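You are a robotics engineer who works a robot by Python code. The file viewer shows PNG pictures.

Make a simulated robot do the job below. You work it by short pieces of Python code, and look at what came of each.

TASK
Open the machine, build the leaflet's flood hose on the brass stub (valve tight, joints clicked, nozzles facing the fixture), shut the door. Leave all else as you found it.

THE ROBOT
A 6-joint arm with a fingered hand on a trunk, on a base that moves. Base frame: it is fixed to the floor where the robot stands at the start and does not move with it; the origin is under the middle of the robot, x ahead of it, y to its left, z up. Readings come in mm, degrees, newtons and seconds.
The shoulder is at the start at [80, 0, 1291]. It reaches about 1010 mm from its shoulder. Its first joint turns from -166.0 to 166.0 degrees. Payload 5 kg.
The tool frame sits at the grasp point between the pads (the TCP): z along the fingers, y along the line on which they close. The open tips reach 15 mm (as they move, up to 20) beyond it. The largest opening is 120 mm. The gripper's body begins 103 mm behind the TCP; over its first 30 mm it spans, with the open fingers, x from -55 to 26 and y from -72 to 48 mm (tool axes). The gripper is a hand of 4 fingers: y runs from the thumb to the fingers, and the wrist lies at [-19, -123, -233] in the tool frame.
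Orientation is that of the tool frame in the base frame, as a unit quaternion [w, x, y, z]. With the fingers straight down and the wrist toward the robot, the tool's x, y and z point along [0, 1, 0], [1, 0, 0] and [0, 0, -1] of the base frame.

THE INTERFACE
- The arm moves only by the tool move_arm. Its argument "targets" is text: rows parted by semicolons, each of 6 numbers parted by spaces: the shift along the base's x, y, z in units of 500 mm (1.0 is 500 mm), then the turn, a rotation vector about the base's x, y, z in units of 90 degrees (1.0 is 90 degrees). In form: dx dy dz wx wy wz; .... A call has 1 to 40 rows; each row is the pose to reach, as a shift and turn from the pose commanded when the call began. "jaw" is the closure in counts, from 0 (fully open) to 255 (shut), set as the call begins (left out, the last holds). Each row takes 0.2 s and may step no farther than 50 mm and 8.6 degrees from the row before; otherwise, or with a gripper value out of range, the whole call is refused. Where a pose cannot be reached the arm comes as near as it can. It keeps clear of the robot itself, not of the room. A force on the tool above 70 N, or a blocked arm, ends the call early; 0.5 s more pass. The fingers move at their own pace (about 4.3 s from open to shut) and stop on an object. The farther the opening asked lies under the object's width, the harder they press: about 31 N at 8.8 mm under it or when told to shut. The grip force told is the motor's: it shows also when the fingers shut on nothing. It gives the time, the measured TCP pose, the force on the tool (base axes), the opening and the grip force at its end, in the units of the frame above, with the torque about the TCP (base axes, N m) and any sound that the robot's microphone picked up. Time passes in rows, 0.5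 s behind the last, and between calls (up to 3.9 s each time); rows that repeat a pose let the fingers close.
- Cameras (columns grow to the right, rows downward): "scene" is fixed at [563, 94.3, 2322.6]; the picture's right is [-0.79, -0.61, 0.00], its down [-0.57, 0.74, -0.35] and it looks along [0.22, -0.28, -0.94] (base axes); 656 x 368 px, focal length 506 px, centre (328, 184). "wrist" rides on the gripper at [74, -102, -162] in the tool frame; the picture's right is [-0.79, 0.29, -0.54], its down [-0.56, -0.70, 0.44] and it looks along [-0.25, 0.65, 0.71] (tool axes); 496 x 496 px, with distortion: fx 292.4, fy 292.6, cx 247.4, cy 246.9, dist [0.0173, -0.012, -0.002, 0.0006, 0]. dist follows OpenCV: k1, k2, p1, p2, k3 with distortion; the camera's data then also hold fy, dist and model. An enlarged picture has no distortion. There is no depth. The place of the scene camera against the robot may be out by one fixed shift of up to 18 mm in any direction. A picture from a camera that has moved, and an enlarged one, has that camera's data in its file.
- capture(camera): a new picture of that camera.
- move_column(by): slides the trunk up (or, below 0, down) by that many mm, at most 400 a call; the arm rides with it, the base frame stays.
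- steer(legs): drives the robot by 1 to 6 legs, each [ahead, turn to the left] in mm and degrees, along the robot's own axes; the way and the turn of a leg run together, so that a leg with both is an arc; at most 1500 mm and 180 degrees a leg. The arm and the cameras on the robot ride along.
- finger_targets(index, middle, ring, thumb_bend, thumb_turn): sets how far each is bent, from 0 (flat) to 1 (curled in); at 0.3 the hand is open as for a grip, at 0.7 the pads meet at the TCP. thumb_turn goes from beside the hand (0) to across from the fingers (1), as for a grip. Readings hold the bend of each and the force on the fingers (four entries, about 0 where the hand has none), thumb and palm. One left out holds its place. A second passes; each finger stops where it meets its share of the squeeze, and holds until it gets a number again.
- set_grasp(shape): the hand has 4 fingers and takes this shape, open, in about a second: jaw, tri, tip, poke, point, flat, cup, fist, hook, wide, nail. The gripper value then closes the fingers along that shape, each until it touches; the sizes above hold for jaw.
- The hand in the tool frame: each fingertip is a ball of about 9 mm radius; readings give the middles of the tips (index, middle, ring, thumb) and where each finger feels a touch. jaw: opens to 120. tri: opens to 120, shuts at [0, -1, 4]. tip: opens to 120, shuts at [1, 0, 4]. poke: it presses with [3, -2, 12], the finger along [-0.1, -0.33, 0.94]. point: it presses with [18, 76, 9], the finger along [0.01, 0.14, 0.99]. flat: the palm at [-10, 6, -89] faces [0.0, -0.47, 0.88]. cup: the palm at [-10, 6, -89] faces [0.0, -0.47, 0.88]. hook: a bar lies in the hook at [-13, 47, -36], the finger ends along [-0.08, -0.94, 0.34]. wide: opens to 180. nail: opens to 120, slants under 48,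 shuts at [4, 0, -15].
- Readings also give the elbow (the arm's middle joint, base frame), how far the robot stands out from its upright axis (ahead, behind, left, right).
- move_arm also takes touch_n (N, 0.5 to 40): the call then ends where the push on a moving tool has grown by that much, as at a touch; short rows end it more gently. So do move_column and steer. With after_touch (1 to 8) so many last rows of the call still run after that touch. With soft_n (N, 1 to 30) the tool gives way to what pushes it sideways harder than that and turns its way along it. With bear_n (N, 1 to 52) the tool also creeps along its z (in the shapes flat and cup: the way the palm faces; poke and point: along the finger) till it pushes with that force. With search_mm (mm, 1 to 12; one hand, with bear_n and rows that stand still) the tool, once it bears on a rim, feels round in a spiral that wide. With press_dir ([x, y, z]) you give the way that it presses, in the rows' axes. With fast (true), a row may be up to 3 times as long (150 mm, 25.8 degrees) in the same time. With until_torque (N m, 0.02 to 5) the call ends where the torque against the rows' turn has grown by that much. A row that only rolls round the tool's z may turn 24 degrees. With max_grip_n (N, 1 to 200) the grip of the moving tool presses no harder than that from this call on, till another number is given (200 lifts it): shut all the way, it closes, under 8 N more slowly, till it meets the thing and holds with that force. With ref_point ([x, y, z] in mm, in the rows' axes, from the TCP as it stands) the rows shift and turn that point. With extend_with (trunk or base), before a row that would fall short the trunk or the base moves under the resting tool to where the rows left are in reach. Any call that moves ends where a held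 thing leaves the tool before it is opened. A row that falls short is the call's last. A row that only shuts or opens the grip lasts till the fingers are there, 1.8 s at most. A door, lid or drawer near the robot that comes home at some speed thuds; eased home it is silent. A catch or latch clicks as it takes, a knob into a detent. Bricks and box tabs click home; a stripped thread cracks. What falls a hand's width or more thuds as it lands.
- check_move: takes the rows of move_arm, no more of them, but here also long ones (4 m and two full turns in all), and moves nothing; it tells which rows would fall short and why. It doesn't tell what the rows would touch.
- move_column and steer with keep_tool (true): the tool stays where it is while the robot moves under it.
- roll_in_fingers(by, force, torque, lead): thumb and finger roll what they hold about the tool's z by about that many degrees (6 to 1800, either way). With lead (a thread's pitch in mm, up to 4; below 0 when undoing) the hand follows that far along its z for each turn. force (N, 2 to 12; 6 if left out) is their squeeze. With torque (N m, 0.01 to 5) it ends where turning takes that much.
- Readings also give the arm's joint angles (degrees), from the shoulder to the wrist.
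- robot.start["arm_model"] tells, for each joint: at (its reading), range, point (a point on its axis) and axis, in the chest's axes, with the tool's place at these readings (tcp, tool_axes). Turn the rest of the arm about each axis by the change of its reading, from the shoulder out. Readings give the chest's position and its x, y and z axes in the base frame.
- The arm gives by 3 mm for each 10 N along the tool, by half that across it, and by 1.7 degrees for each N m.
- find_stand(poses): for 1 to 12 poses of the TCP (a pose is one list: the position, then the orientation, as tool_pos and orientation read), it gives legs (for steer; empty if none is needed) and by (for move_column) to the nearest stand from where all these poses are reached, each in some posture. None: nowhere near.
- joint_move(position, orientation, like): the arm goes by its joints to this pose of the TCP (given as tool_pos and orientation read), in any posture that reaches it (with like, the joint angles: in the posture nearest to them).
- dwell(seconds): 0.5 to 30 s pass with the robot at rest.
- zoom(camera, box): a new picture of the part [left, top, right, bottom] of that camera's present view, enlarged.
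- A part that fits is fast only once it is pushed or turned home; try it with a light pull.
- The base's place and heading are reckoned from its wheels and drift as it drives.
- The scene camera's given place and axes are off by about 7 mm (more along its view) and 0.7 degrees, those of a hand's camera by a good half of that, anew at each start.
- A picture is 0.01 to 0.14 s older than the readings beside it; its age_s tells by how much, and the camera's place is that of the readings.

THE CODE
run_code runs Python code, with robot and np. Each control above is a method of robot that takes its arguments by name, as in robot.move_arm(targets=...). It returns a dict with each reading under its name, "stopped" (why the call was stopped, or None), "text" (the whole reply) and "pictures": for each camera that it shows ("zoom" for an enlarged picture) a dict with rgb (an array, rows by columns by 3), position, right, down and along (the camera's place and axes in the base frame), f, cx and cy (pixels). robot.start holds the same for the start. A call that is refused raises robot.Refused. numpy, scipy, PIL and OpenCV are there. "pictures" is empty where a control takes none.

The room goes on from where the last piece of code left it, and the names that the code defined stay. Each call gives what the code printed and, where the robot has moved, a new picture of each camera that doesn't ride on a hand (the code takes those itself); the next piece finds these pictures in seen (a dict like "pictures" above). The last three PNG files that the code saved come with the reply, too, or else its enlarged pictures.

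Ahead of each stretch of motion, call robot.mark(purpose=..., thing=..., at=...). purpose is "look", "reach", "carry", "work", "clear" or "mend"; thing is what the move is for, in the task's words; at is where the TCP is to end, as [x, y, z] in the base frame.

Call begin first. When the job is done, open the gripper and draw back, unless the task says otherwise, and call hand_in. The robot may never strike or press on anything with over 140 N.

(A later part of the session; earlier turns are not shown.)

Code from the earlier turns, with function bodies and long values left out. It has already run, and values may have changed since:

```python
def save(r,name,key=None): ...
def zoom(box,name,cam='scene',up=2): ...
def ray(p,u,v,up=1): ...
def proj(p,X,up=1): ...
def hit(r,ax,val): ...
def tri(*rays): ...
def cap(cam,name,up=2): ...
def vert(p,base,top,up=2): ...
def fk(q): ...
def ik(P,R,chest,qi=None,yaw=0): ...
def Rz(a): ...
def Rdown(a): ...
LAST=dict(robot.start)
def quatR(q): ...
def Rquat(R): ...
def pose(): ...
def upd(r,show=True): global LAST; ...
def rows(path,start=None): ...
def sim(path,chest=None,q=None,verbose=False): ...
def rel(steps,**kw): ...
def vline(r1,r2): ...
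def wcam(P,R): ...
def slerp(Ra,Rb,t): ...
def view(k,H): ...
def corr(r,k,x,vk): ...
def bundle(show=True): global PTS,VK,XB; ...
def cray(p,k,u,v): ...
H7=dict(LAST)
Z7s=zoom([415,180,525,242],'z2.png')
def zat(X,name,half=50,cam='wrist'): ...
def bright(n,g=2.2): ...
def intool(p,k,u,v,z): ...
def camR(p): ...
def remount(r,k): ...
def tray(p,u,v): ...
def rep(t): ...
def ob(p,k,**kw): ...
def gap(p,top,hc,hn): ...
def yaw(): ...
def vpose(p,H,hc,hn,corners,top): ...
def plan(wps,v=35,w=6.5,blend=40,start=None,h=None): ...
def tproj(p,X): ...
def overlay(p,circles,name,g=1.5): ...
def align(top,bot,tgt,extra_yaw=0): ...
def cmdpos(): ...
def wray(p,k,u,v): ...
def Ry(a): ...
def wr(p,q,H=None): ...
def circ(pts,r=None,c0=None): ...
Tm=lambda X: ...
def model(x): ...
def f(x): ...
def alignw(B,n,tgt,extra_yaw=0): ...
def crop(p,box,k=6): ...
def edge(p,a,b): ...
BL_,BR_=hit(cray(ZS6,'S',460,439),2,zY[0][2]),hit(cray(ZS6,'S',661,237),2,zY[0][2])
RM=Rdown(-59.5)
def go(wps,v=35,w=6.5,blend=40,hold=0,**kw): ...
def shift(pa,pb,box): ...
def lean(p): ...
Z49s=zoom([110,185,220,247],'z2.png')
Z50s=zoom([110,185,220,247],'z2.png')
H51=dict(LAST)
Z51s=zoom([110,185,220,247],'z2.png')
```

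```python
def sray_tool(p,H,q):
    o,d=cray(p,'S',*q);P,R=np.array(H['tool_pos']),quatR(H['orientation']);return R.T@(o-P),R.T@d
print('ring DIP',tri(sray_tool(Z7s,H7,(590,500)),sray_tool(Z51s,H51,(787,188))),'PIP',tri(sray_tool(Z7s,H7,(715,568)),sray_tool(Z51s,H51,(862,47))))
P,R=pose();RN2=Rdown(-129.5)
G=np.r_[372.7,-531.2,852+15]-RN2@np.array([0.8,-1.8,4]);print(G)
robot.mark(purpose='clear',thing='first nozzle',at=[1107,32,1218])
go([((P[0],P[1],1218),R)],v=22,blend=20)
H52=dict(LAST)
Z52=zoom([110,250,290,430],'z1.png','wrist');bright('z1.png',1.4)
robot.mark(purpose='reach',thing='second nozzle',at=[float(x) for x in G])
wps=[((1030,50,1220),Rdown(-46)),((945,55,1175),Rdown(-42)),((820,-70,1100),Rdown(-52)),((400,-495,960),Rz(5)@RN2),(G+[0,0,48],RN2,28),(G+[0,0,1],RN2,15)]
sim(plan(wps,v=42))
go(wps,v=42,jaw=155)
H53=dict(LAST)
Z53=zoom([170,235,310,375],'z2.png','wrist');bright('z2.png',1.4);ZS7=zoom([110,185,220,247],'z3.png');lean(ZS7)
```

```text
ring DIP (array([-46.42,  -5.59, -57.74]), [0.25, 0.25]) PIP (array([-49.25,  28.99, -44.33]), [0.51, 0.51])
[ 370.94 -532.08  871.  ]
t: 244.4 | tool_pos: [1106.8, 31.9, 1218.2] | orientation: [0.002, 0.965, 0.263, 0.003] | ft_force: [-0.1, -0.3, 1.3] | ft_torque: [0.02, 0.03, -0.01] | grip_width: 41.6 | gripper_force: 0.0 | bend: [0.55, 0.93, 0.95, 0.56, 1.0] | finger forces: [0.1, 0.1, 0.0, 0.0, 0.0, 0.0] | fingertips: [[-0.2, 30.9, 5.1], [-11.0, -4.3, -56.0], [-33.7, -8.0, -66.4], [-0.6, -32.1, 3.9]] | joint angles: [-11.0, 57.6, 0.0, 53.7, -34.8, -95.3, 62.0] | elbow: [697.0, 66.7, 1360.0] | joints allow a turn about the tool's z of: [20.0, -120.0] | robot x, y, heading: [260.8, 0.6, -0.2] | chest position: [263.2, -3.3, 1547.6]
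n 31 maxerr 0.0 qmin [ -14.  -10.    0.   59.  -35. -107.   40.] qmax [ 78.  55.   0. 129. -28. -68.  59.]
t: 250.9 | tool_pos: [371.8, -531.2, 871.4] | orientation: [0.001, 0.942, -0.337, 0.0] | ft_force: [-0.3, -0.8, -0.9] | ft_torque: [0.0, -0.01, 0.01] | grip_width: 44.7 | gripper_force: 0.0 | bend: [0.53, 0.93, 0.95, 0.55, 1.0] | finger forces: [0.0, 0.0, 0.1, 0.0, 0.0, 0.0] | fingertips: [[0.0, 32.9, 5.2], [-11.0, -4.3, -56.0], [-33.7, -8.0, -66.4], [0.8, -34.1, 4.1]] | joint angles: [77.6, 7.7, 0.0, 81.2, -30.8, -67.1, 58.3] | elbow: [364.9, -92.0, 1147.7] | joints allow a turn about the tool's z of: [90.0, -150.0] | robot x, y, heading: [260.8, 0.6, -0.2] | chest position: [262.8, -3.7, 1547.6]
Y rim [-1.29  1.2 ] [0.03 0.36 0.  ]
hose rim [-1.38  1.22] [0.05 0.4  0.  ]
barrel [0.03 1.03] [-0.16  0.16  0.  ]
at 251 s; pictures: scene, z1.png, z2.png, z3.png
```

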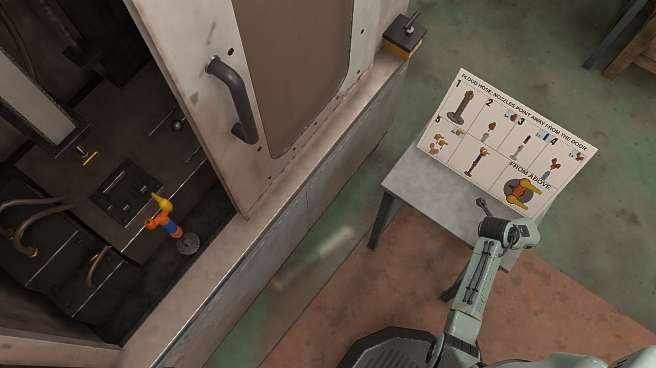

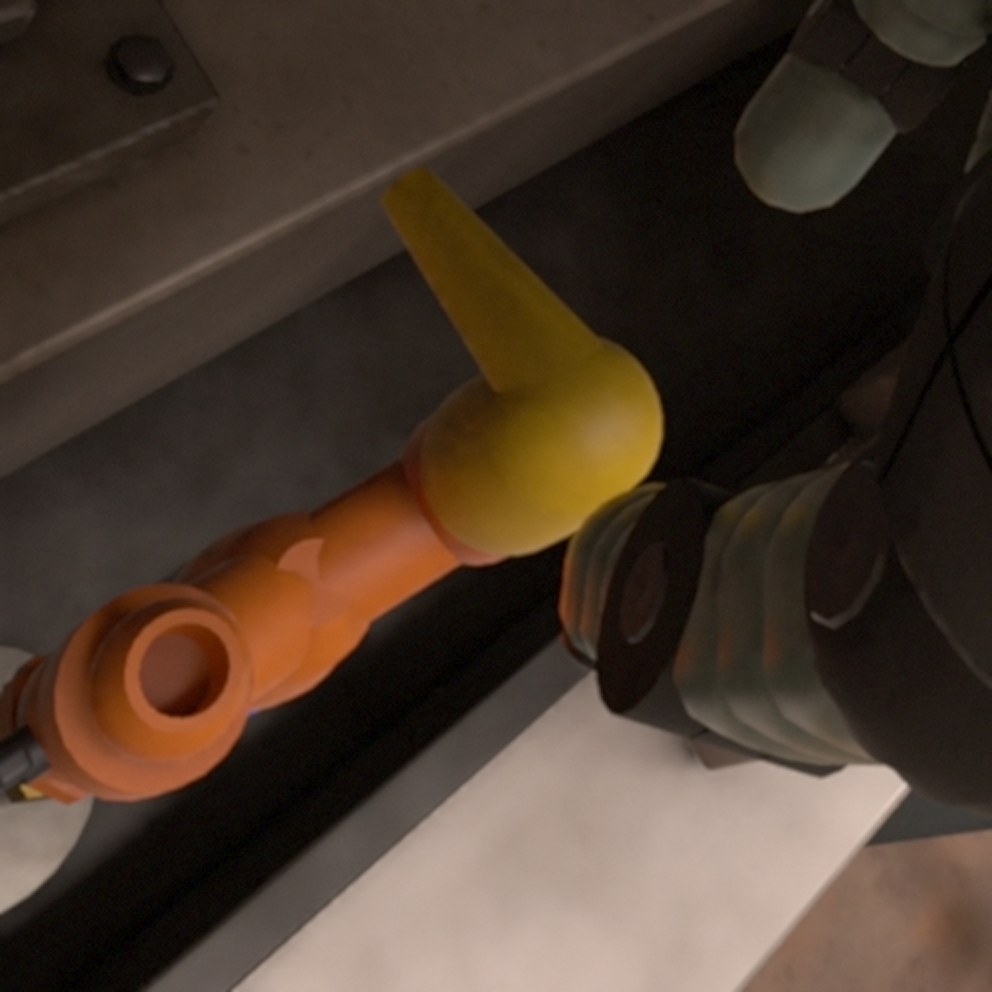

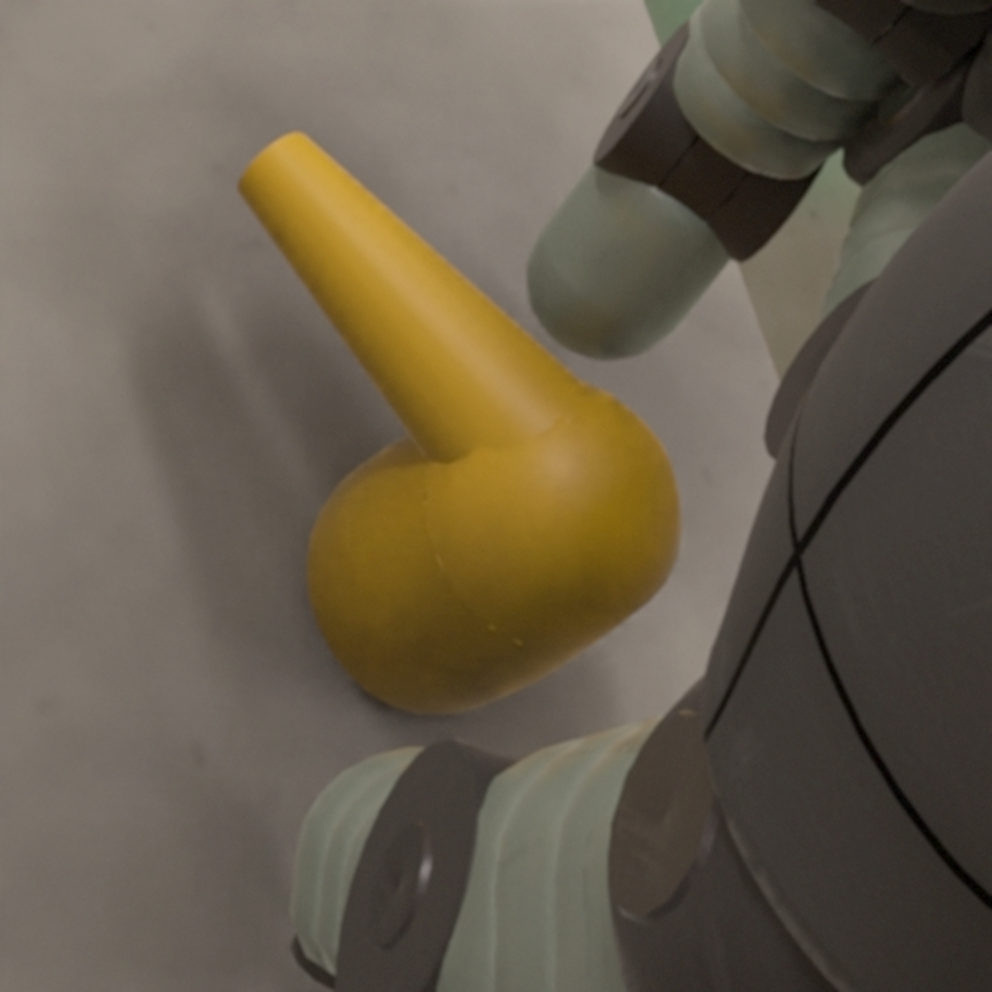

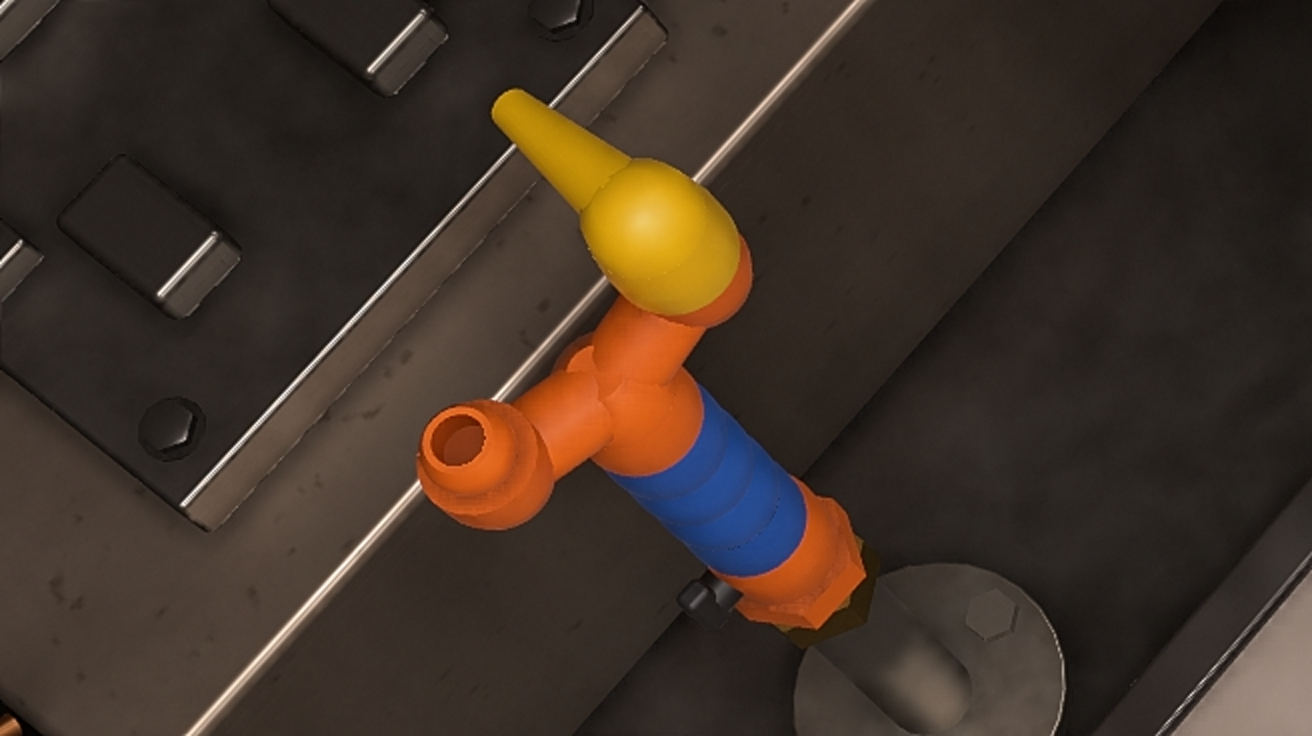

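```python
robot.mark(purpose='reach',thing='second nozzle',at=[372,-531,871])
rel([(0,0,0)],jaw=255,max_grip_n=9)
Z54=zoom([170,235,310,375],'z2.png','wrist');bright('z2.png',1.4);H54=dict(LAST)
assert 15<LAST['grip_width']<25
P,R=pose();T=np.array([1110.0,87.7,1199])
robot.mark(purpose='carry',thing='second nozzle',at=[1110,88,1169])
wps=[((P[0],P[1]+3,920),RN2,25),((820,-70,1100),Rdown(-52)),((945,70,1175),Rdown(-42)),((1035,88,1222),Rdown(-48)),(T+[0,0,22],RM,28),(T,RM,18)]
sim(plan(wps,v=40))
go(wps,v=40)
H55=dict(LAST)
Z55=zoom([170,235,310,375],'z1.png','wrist');bright('z1.png',1.4);Z55s=zoom([110,185,220,247],'z3.png');bright('z3.png',1.4)
```

```text
t: 252.6 | tool_pos: [370.2, -531.1, 872.0] | orientation: [0.001, 0.942, -0.337, -0.001] | ft_force: [0.5, 0.4, 0.2] | mean force: [0.08, -0.06, 0.05] | ft_torque: [-0.01, -0.01, 0.01] | grip_width: 19.4 | gripper_force: 8.9 | bend: [0.63, 0.97, 0.99, 0.63, 1.0] | finger forces: [8.0, 0.1, 0.0, 0.0, 7.9, 0.0] | fingertips: [[1.6, 18.3, 4.8], [-11.9, -5.0, -62.3], [-33.4, -8.7, -71.2], [-0.4, -21.1, 3.1]] | touch: [[0.7, 11.1, 5.8], -, -, [1.9, -13.0, 4.7]] | joint angles: [77.6, 7.6, 0.0, 81.3, -30.8, -67.1, 58.3] | elbow: [362.3, -90.5, 1146.5] | joints allow a turn about the tool's z of: [90.0, -150.0] | robot x, y, heading: [260.8, 0.6, -0.2] | chest position: [262.9, -3.6, 1547.6]
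n 33 maxerr 0.0 qmin [ -16.  -10.    0.   44.  -36. -107.   41.] qmax [ 78.  61.   0. 127. -28. -69.  69.]
t: 259.6 | tool_pos: [1111.6, 86.4, 1198.6] | orientation: [0.001, 0.964, 0.265, -0.001] | ft_force: [0.2, -0.6, -0.1] | ft_torque: [0.02, 0.0, -0.02] | grip_width: 19.2 | gripper_force: 8.7 | bend: [0.63, 1.0, 1.0, 0.63, 1.0] | finger forces: [8.3, 0.0, 0.0, 0.0, 8.3, 0.0] | fingertips: [[0.7, 18.3, 5.1], [-11.3, -3.3, -68.9], [-32.9, -5.1, -77.5], [0.5, -20.0, 3.3]] | touch: [[1.4, 12.2, 5.7], -, -, [0.3, -12.9, 3.7]] | joint angles: [-15.1, 60.9, 0.0, 43.5, -35.4, -92.4, 68.8] | elbow: [704.4, 94.4, 1382.3] | joints allow a turn about the tool's z of: [10.0, -120.0] | robot x, y, heading: [260.8, 0.6, -0.2] | chest position: [263.2, -3.3, 1547.6]
at 260 s; pictures: scene, z2.png, z1.png, z3.png
```

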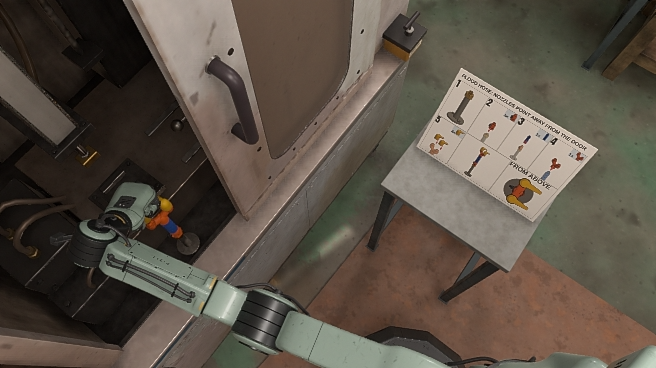

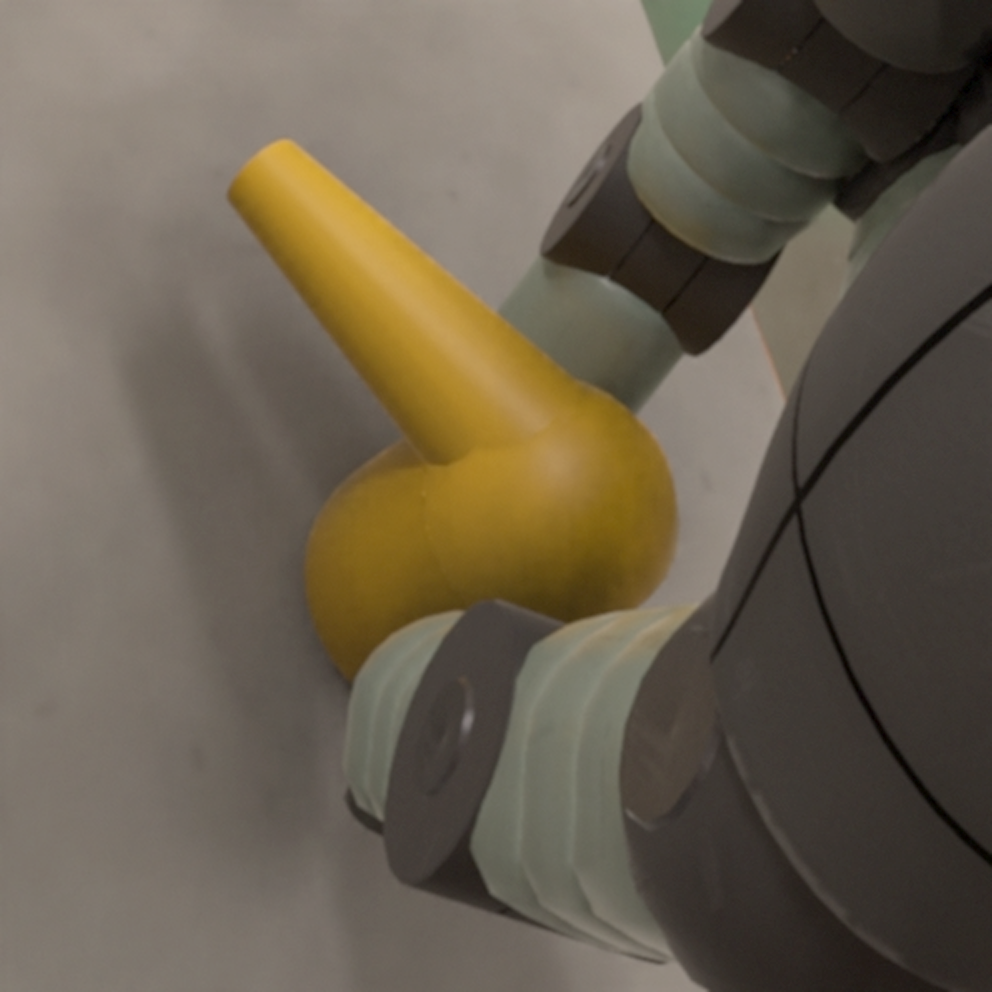

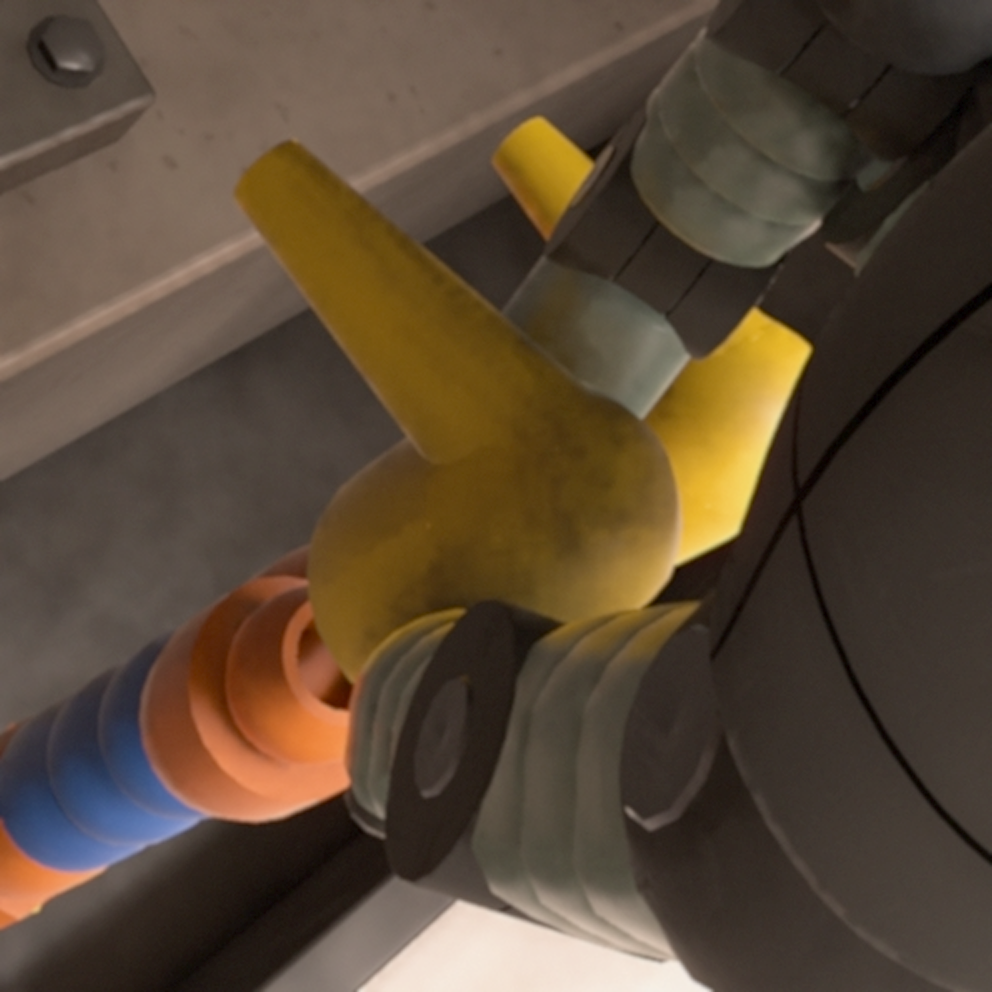

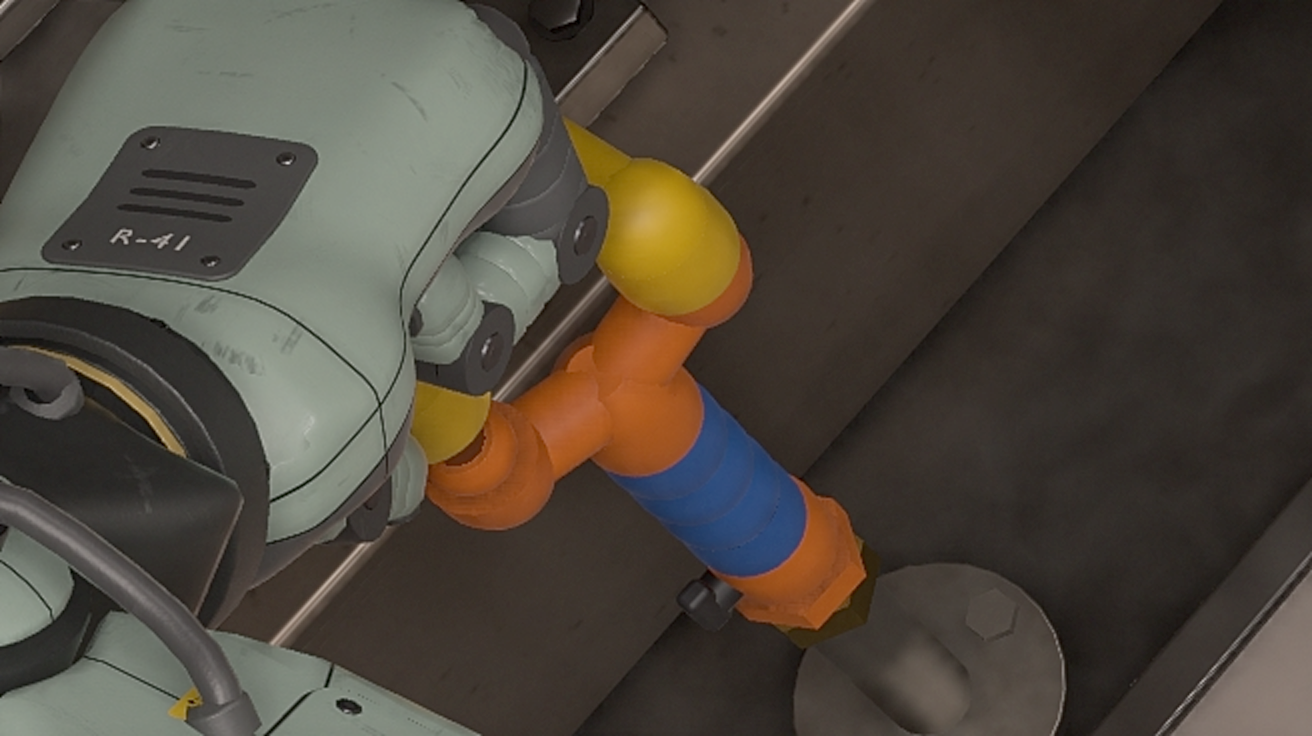

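```python
P,R=pose();BL_=hit(cray(ZS7,'S',458.5,440),2,1161)
hole=[(298,652),(304,626),(305,678),(322,699),(345,708)]
cb=circ([hit(wr(Z55,q),2,1161) for q in hole],5.34,(1109,88));print(cb);cb=cb[0]
rimw=[(308,580),(315,625),(338,666),(313,537)];rims=[(490,397),(485,421),(468,445),(448,459),(430,464)]
for z in (1177,1178.5,1180,1181.5):
    a=circ([hit(wr(Z55,q),2,z) for q in rimw],12.6,P)[0][:2];b=circ([hit(cray(Z55s,'S',*q),2,z) for q in rims],12.6,P)[0][:2]
    print(z,'wrist',cb[:2]-a,'scene',BL_[:2]-b,'in tool',R.T@(np.r_[a,z]-P))
tip=hit(wr(Z55,(264,166)),2,1179.3+16.2);a=circ([hit(wr(Z55,q),2,1179.3) for q in rimw],12.6,P)[0][:2];d=tip[:2]-a;print('spout az',np.degrees(np.arctan2(d[1],d[0])))
d=hit(cray(ZS7,'S',507,103),2,1165.7)-BR_;print('first spout az',np.degrees(np.arctan2(d[1],d[0])),cmdpos())
```

```text
(array([1110.  ,   88.87,   13.  ]), np.float64(0.06))
1177 wrist [-2.    1.61] scene [-2.72  1.28] in tool [ 0.84 -0.56 21.6 ]
1178.5 wrist [-2.04  0.71] scene [-2.01  1.28] in tool [ 1.34 -1.32 20.09]
1180 wrist [-2.08 -0.2 ] scene [-1.3   1.27] in tool [ 1.83 -2.08 18.59]
1181.5 wrist [-2.13 -1.11] scene [-0.6   1.26] in tool [ 2.33 -2.83 17.09]
spout az 1.2491093197847356
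first spout az -1.5384373614762303 [1110.98   86.74 1198.23]
at 260 s; pictures: scene
```

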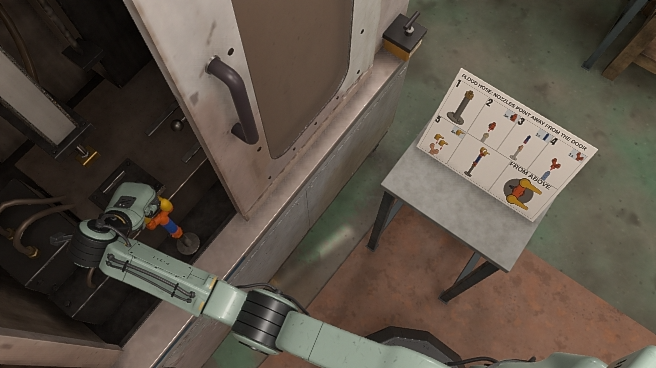

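```python
robot.mark(purpose='carry',thing='second nozzle',at=[1109.5,87,1170])
rel([(-2.1*f,0.6*f,-z,0,0,-1.2*f) for f,z in [(.5,3),(1,7),(1,11),(1,14),(1,16)]+[(1,z) for z in np.arange(17.5,33,1.5)]],touch_n=3)
H56=dict(LAST)
Z56=zoom([170,235,310,375],'z1.png','wrist');bright('z1.png',1.4);Z56s=zoom([110,185,220,247],'z3.png');bright('z3.png',1.4);lean(Z56s);print(cmdpos())
```

```text
t: 263.5 | tool_pos: [1108.6, 87.0, 1169.1] | orientation: [0.001, 0.967, 0.254, 0.0] | ft_force: [-0.3, 0.1, 1.1] | ft_torque: [-0.05, -0.06, -0.02] | grip_width: 19.1 | gripper_force: 8.6 | bend: [0.63, 1.0, 1.0, 0.63, 1.0] | finger forces: [8.5, 0.0, 0.1, 0.1, 8.1, 0.0] | fingertips: [[0.7, 18.3, 5.1], [-11.3, -3.3, -68.9], [-32.9, -5.1, -77.5], [0.5, -20.0, 3.3]] | touch: [[0.9, 12.3, 5.7], -, -, [0.9, -13.3, 4.0]] | joint angles: [-15.4, 60.2, 0.0, 40.1, -35.7, -89.8, 72.5] | elbow: [703.1, 96.2, 1376.2] | joints allow a turn about the tool's z of: [10.0, -120.0] | robot x, y, heading: [260.8, 0.6, -0.2] | chest position: [262.8, -3.3, 1547.6] | heard: snap | stopped in row 16: the force on the tool changed by as much as was asked; the commanded pose now lies on the row's line, as far along as the tool got
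Y rim [-0.59  0.82] [-0.03  0.21  0.  ]
hose rim [-1.31  0.8 ] [0.1  0.32 0.  ]
barrel [0.83 0.89] [-0.27  0.03  0.  ]
[1109.12   87.02 1169.25]
at 263 s; pictures: scene, z1.png, z3.png
```

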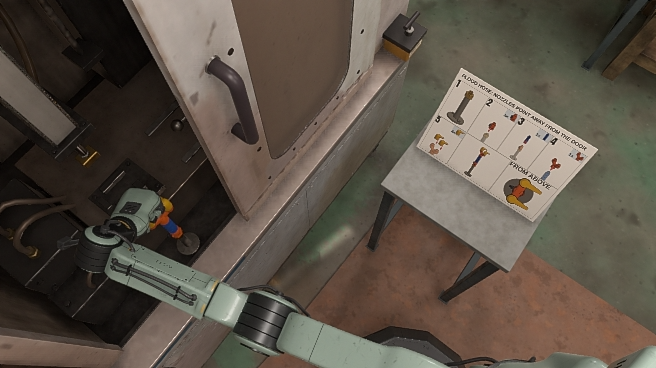

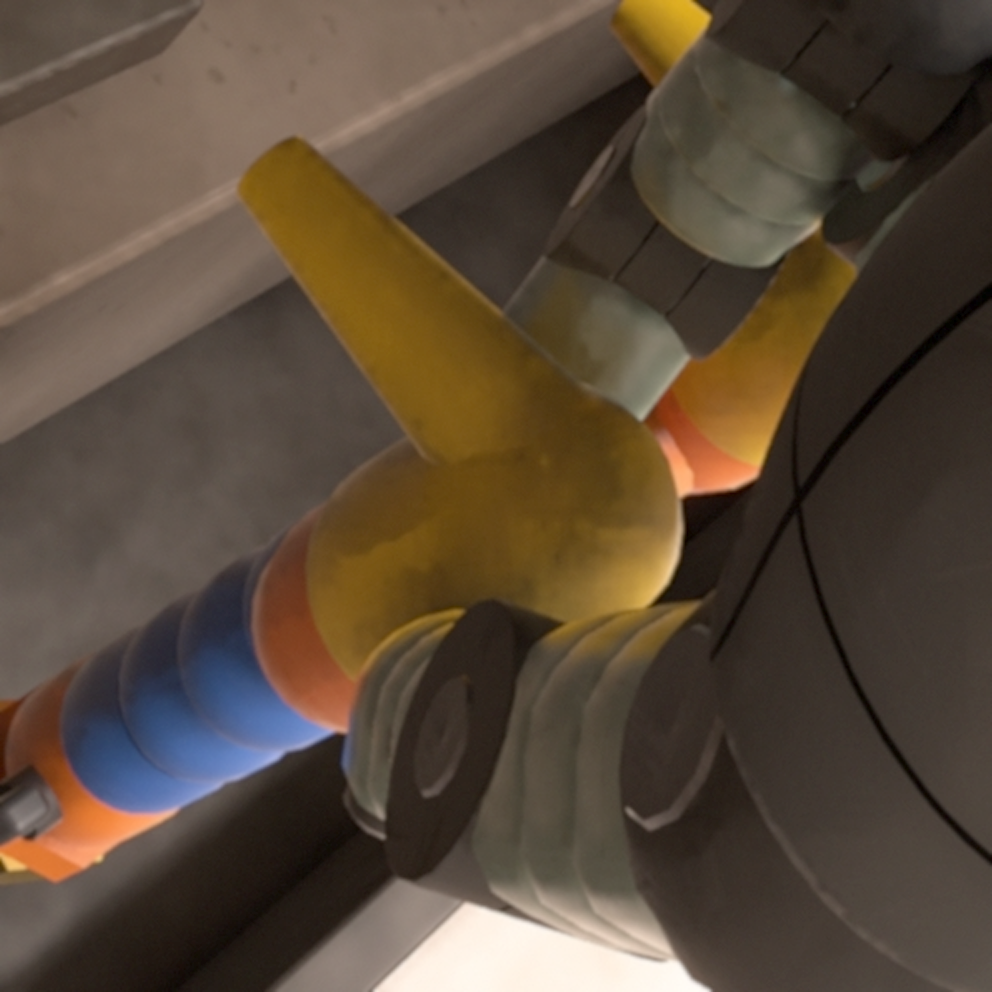

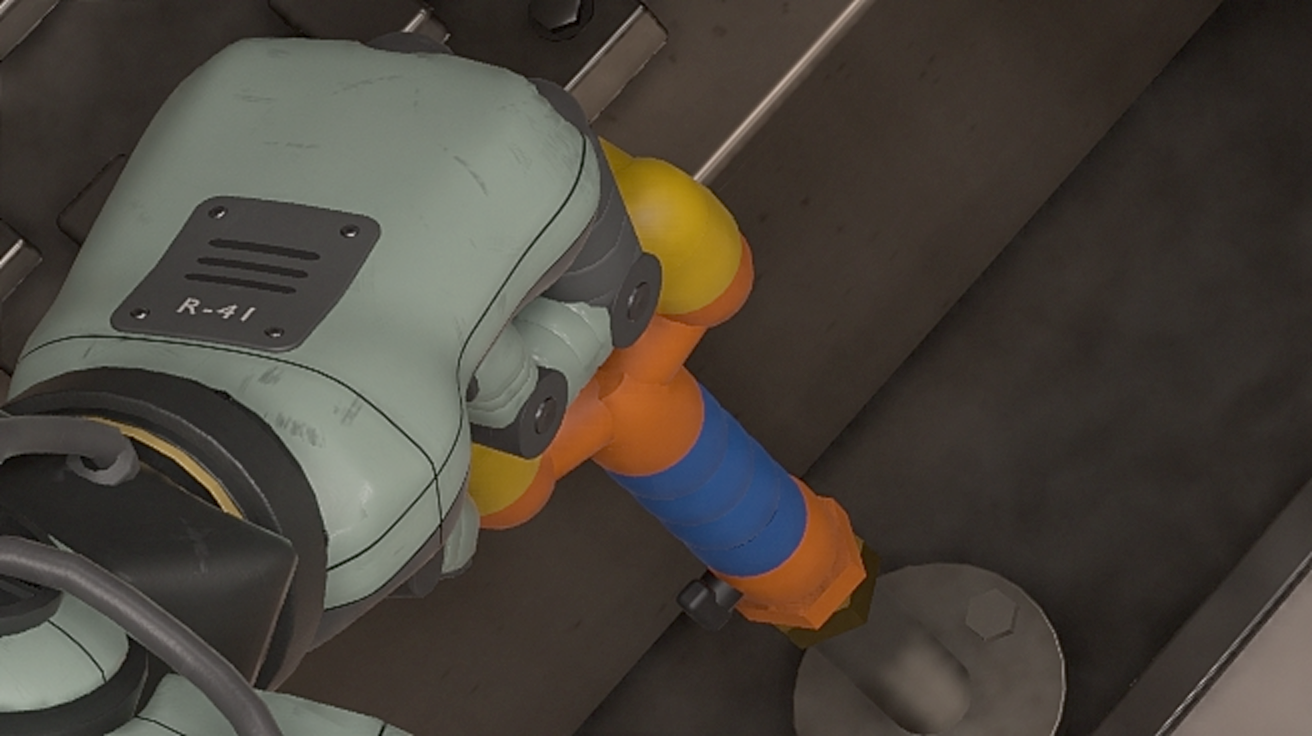

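```python
robot.mark(purpose='clear',thing='second nozzle',at=[1109,87,1222])
rel([(0,0,0)],jaw=174)
Z57=zoom([170,235,310,375],'z1.png','wrist');bright('z1.png',1.4);Z57s=zoom([110,185,220,247],'z3.png');bright('z3.png',1.4);lean(Z57s)
if 'heard' not in LAST['text'] and max(LAST['finger forces'])<0.5:
    P,R=pose();go([((P[0],P[1],1222),R)],v=20,blend=20)
    H58=dict(LAST);Z58=zoom([110,200,310,400],'z2.png','wrist');bright('z2.png',1.4)
```

```text
t: 265.2 | tool_pos: [1108.7, 87.0, 1169.1] | orientation: [0.0, 0.967, 0.254, 0.0] | ft_force: [-0.1, -0.4, -0.5] | mean force: [0.18, 0.09, 0.21] | ft_torque: [0.03, -0.04, 0.01] | grip_width: 37.5 | gripper_force: 0.0 | bend: [0.56, 0.93, 0.95, 0.58, 1.0] | finger forces: [0.0, 0.0, 0.0, 0.0, 0.0, 0.0] | fingertips: [[-0.2, 27.2, 5.2], [-11.2, -5.6, -57.1], [-32.9, -8.0, -66.1], [0.1, -29.2, 4.1]] | joint angles: [-15.4, 60.2, 0.0, 40.1, -35.7, -89.9, 72.5] | elbow: [703.1, 96.2, 1376.2] | joints allow a turn about the tool's z of: [10.0, -120.0] | robot x, y, heading: [260.8, 0.6, -0.2] | chest position: [263.0, -3.4, 1547.6]
Y rim [-1.27  1.4 ] [-0.    0.39  0.  ]
hose rim [-1.51  1.05] [0.1  0.38 0.  ]
barrel [0.12 1.24] [-0.21  0.18  0.  ]
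t: 266.7 | tool_pos: [1109.3, 87.0, 1222.3] | orientation: [0.0, 0.967, 0.254, -0.001] | ft_force: [0.6, -0.3, 0.2] | ft_torque: [-0.03, 0.03, 0.02] | grip_width: 37.5 | gripper_force: 0.1 | bend: [0.56, 0.93, 0.95, 0.57, 1.0] | finger forces: [0.0, 0.1, 0.1, 0.1, 0.0, 0.1] | fingertips: [[-0.2, 27.2, 5.2], [-11.9, -4.8, -56.0], [-32.9, -8.0, -66.1], [0.1, -29.2, 4.1]] | joint angles: [-15.2, 62.1, 0.0, 45.1, -35.8, -95.4, 68.3] | elbow: [708.3, 97.6, 1389.9] | joints allow a turn about the tool's z of: [10.0, -130.0] | robot x, y, heading: [260.8, 0.6, -0.2] | chest position: [263.1, -3.3, 1547.6]
at 267 s; pictures: scene, z1.png, z3.png, z2.png
```

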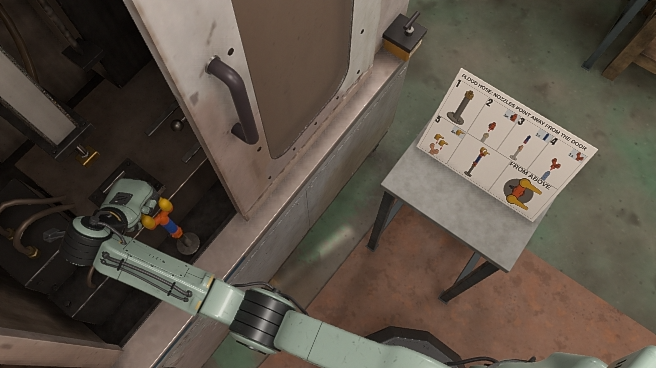

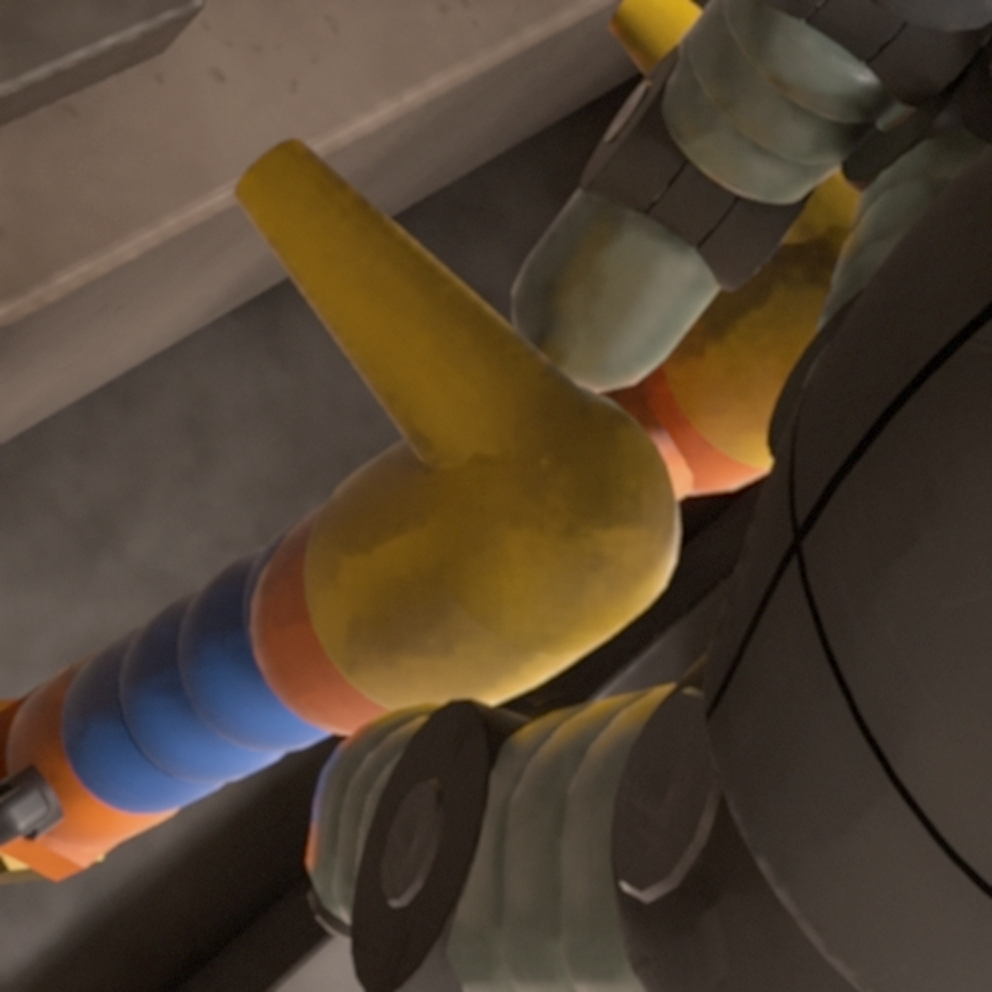

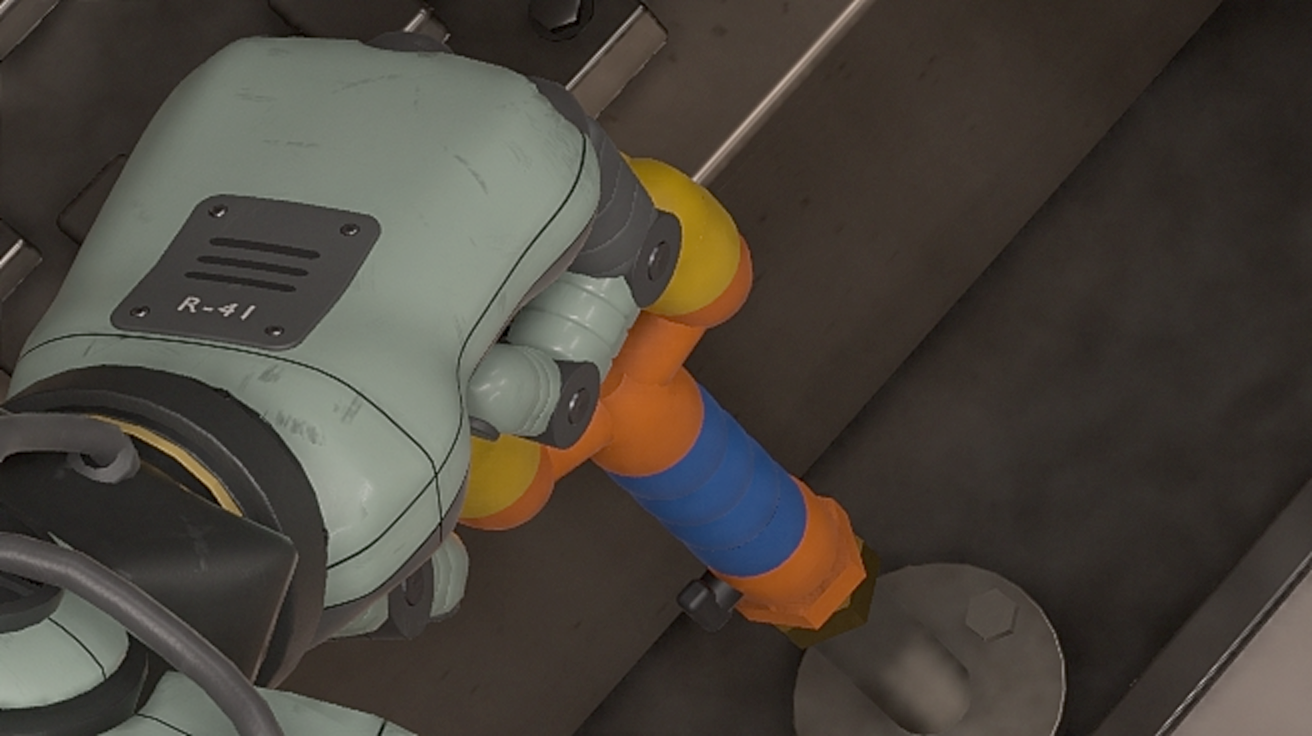

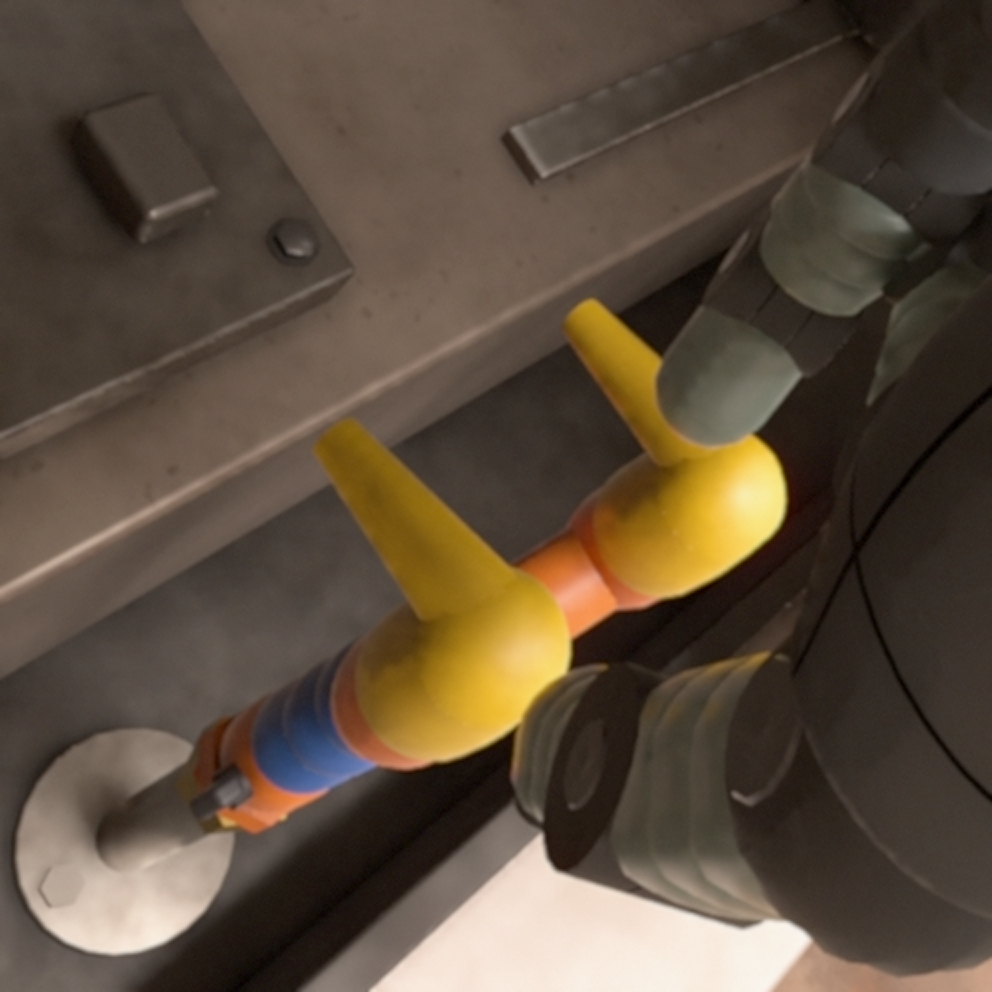

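```python
RH2=np.array([[0,0,1],[0,-1,0],[1,0,0.]]).T
P,R=pose()
wps=[((1020,90,1235),slerp(R,RH2,0.1)),((890,70,1300),slerp(R,RH2,0.45)),((850,-60,1420),slerp(R,RH2,0.8)),((865,-158,1500),RH2)]
path=plan(wps,v=40,w=7.5);q=sim(path,verbose=True);print(robot.check_move(targets=rows(path))['text'])
q=sim([(np.array([945,y,1500.]),RH2) for y in range(-158,340,60)],q=q,verbose=True)
print(PTS['b1'],PTS['b2'])
```

```text
[1099.   87. 1224.] [-16.  59.   0.  51. -36. -98.  67.] 0.0 elb [ 700.   96. 1371.] wr [1019.  184. 1456.]
[1073.   88. 1228.] [ -16.   53.    0.   65.  -37. -102.   66.] 0.0 elb [ 677.   94. 1331.] wr [ 983.  183. 1457.]
[1036.   89. 1234.] [ -17.   46.    0.   80.  -39. -106.   65.] 0.0 elb [ 648.   92. 1289.] wr [ 931.  182. 1458.]
[1003.   87. 1244.] [ -19.   40.    0.   93.  -40. -108.   65.] 0.0 elb [ 619.   89. 1257.] wr [ 880.  177. 1460.]
[ 974.   83. 1258.] [ -20.   35.    0.  104.  -42. -109.   67.] 0.0 elb [ 591.   85. 1232.] wr [ 830.  171. 1461.]
[ 945.   79. 1272.] [ -21.   30.    0.  114.  -44. -108.   70.] 0.0 elb [ 562.   81. 1210.] wr [ 781.  165. 1460.]
[ 917.   74. 1287.] [ -23.   25.    0.  122.  -47. -107.   73.] 0.0 elb [ 534.   77. 1192.] wr [ 734.  160. 1456.]
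[ 894.   62. 1304.] [ -24.   21.    0.  129.  -48. -105.   76.] 0.0 elb [ 510.   69. 1178.] wr [ 695.  150. 1454.]
[ 881.   41. 1327.] [ -22.   18.    0.  135.  -49. -102.   79.] 0.0 elb [ 495.   59. 1170.] wr [ 668.  130. 1456.]
[ 872.   13. 1353.] [-20.  16.   0. 140. -48. -98.  81.] 0.0 elb [ 485.   47. 1165.] wr [ 649.  105. 1459.]
[ 864.  -15. 1378.] [-16.  15.   0. 144. -46. -94.  84.] 0.0 elb [ 477.   36. 1160.] wr [ 633.   82. 1462.]
[ 856.  -42. 1403.] [-13.  13.   0. 147. -44. -91.  87.] 0.0 elb [ 471.   25. 1157.] wr [ 620.   59. 1464.]
[ 853.  -71. 1428.] [ -9.  13.   0. 147. -43. -86.  91.] 7.4 elb [ 472.   16. 1157.] wr [ 622.   39. 1464.]
[ 856. -100. 1453.] [ -4.  14.   0. 147. -39. -82.  94.] 8.1 elb [ 478.    5. 1159.] wr [ 626.   15. 1467.]
[ 861. -129. 1477.] [  2.  15.   0. 147. -35. -79.  96.] 3.8 elb [ 487.   -7. 1162.] wr [ 628.  -11. 1474.]
[ 864. -150. 1494.] [  5.  16.   0. 147. -33. -77.  98.] 0.0 elb [ 495.  -17. 1165.] wr [ 630.  -29. 1479.]
[ 865. -158. 1500.] [  6.  17.   0. 146. -32. -76.  99.] 0.0 elb [ 497.  -20. 1166.] wr [ 632.  -35. 1481.]
n 17 maxerr 8.1 qmin [ -24.   13.    0.   51.  -49. -109.   65.] qmax [  6.  59.   0. 147. -32. -76.  99.]
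would fall short: row 13, 14, 15, 16, 17 (row 13: joint 3 at its end (1 is at the shoulder); short by 36.0 mm and 6.0 degrees; another posture of the arm reaches the last pose; with extend_with the robot looks for a place from which the rows are in reach)
fingertips at the last pose, as now bent (base frame): [[870.0, -186.0, 1500.0], [809.0, -153.0, 1488.0], [799.0, -150.0, 1466.0], [869.0, -129.0, 1500.0]]
[ 945. -158. 1500.] [  5.  23.   0. 133. -34. -70. 103.] 0.0 elb [ 539.  -20. 1186.] wr [ 712.  -35. 1481.]
[ 945.  -98. 1500.] [ -4.  23.   0. 133. -44. -72. 106.] 0.0 elb [ 539.   12. 1186.] wr [ 712.   25. 1481.]
[ 945.  -38. 1500.] [-13.  24.   0. 131. -53. -74. 110.] 0.0 elb [ 539.   43. 1189.] wr [ 712.   85. 1481.]
[ 945.   22. 1500.] [-22.  26.   0. 128. -62. -77. 113.] 0.0 elb [ 538.   75. 1194.] wr [ 712.  145. 1481.]
[ 945.   82. 1500.] [-29.  28.   0. 123. -69. -79. 117.] 0.0 elb [ 538.  107. 1203.] wr [ 712.  205. 1481.]
[ 945.  142. 1500.] [-36.  31.   0. 117. -76. -81. 121.] 0.0 elb [ 538.  139. 1214.] wr [ 712.  265. 1481.]
[ 945.  202. 1500.] [-42.  34.   0. 109. -81. -83. 126.] 0.0 elb [ 538.  170. 1230.] wr [ 712.  325. 1481.]
[ 945.  262. 1500.] [-46.  38.   0. 101. -85. -86. 131.] 0.0 elb [ 538.  202. 1250.] wr [ 712.  385. 1481.]
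[ 945.  322. 1500.] [-51.  43.   0.  90. -88. -88. 137.] 0.0 elb [ 538.  234. 1275.] wr [ 712.  445. 1481.]
n 9 maxerr 0.0 qmin [-51.  23.   0.  90. -88. -88. 103.] qmax [  5.  43.   0. 133. -34. -70. 137.]
[ 989.83  268.15 1418.48] [ 990.05  267.7  1613.19]
at 267 s; pictures: scene
```

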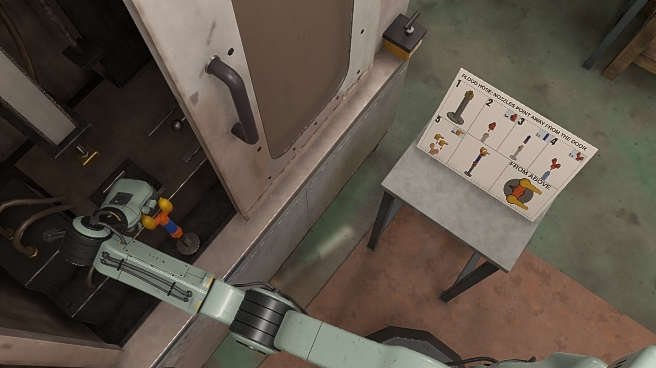

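```python
wps=[((1020,90,1235),slerp(R,RH2,0.1)),((905,65,1300),slerp(R,RH2,0.45)),((880,-60,1410),slerp(R,RH2,0.8)),((885,-158,1495),RH2)]
sim(plan(wps,v=40,w=7.5))
robot.mark(purpose='reach',thing='door handle',at=[945,-158,1495])
go(wps,v=40,w=7.5,jaw=90)
upd(robot.set_grasp(shape='jaw'))
H59=dict(LAST);W59=cap('wrist','w.png');ZS8=zoom([110,185,220,247],'z3.png');lean(ZS8)
Z59s=zoom([190,50,370,170],'z2.png')
```

```text
n 17 maxerr 0.0 qmin [ -22.   14.    0.   51.  -47. -108.   65.] qmax [  6.  59.   0. 144. -33. -73. 100.]
t: 270.7 | tool_pos: [885.0, -157.5, 1494.4] | orientation: [0.0, 0.706, 0.003, 0.708] | ft_force: [0.3, 0.3, -0.7] | ft_torque: [-0.02, -0.01, -0.01] | grip_width: 79.0 | gripper_force: 0.0 | bend: [0.44, 0.93, 0.95, 0.44, 1.0] | finger forces: [0.0, 0.0, 0.0, 0.0, 0.0, 0.1] | fingertips: [[-0.9, 46.9, 5.4], [-11.9, -4.8, -56.0], [-32.9, -8.0, -66.1], [0.6, -49.2, 3.7]] | joint angles: [6.0, 16.8, 0.0, 142.8, -32.3, -72.3, 100.7] | elbow: [497.7, -19.4, 1169.1] | joints allow a turn about the tool's z of: [40.0, -60.0] | robot x, y, heading: [260.8, 0.6, -0.2] | chest position: [263.1, -3.2, 1547.6]
t: 271.6 | tool_pos: [884.8, -157.7, 1494.4] | orientation: [0.0, 0.706, 0.003, 0.708] | ft_force: [0.1, -0.2, -0.4] | ft_torque: [0.02, 0.05, 0.0] | grip_width: 117.5 | gripper_force: 0.0 | bend: [0.3, 0.32, 0.36, 0.3, 0.97] | finger forces: [0.0, 0.0, 0.0, 0.0, 0.1, 0.0] | fingertips: [[8.6, 68.7, 3.9], [-14.3, 65.4, 5.1], [-34.8, 59.1, 1.6], [0.0, -69.4, 2.9]] | joint angles: [5.9, 16.8, 0.0, 142.8, -32.4, -72.2, 100.7] | elbow: [496.4, -20.1, 1166.3] | robot x, y, heading: [260.8, 0.6, -0.2] | chest position: [262.9, -3.7, 1547.6]
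Y rim [-1.32  1.25] [0.03 0.37 0.  ]
hose rim [-1.4   1.21] [0.05 0.4  0.  ]
barrel [-0.53  1.46] [-0.14  0.3   0.  ]
at 272 s; pictures: scene, w.png, z3.png, z2.png
```

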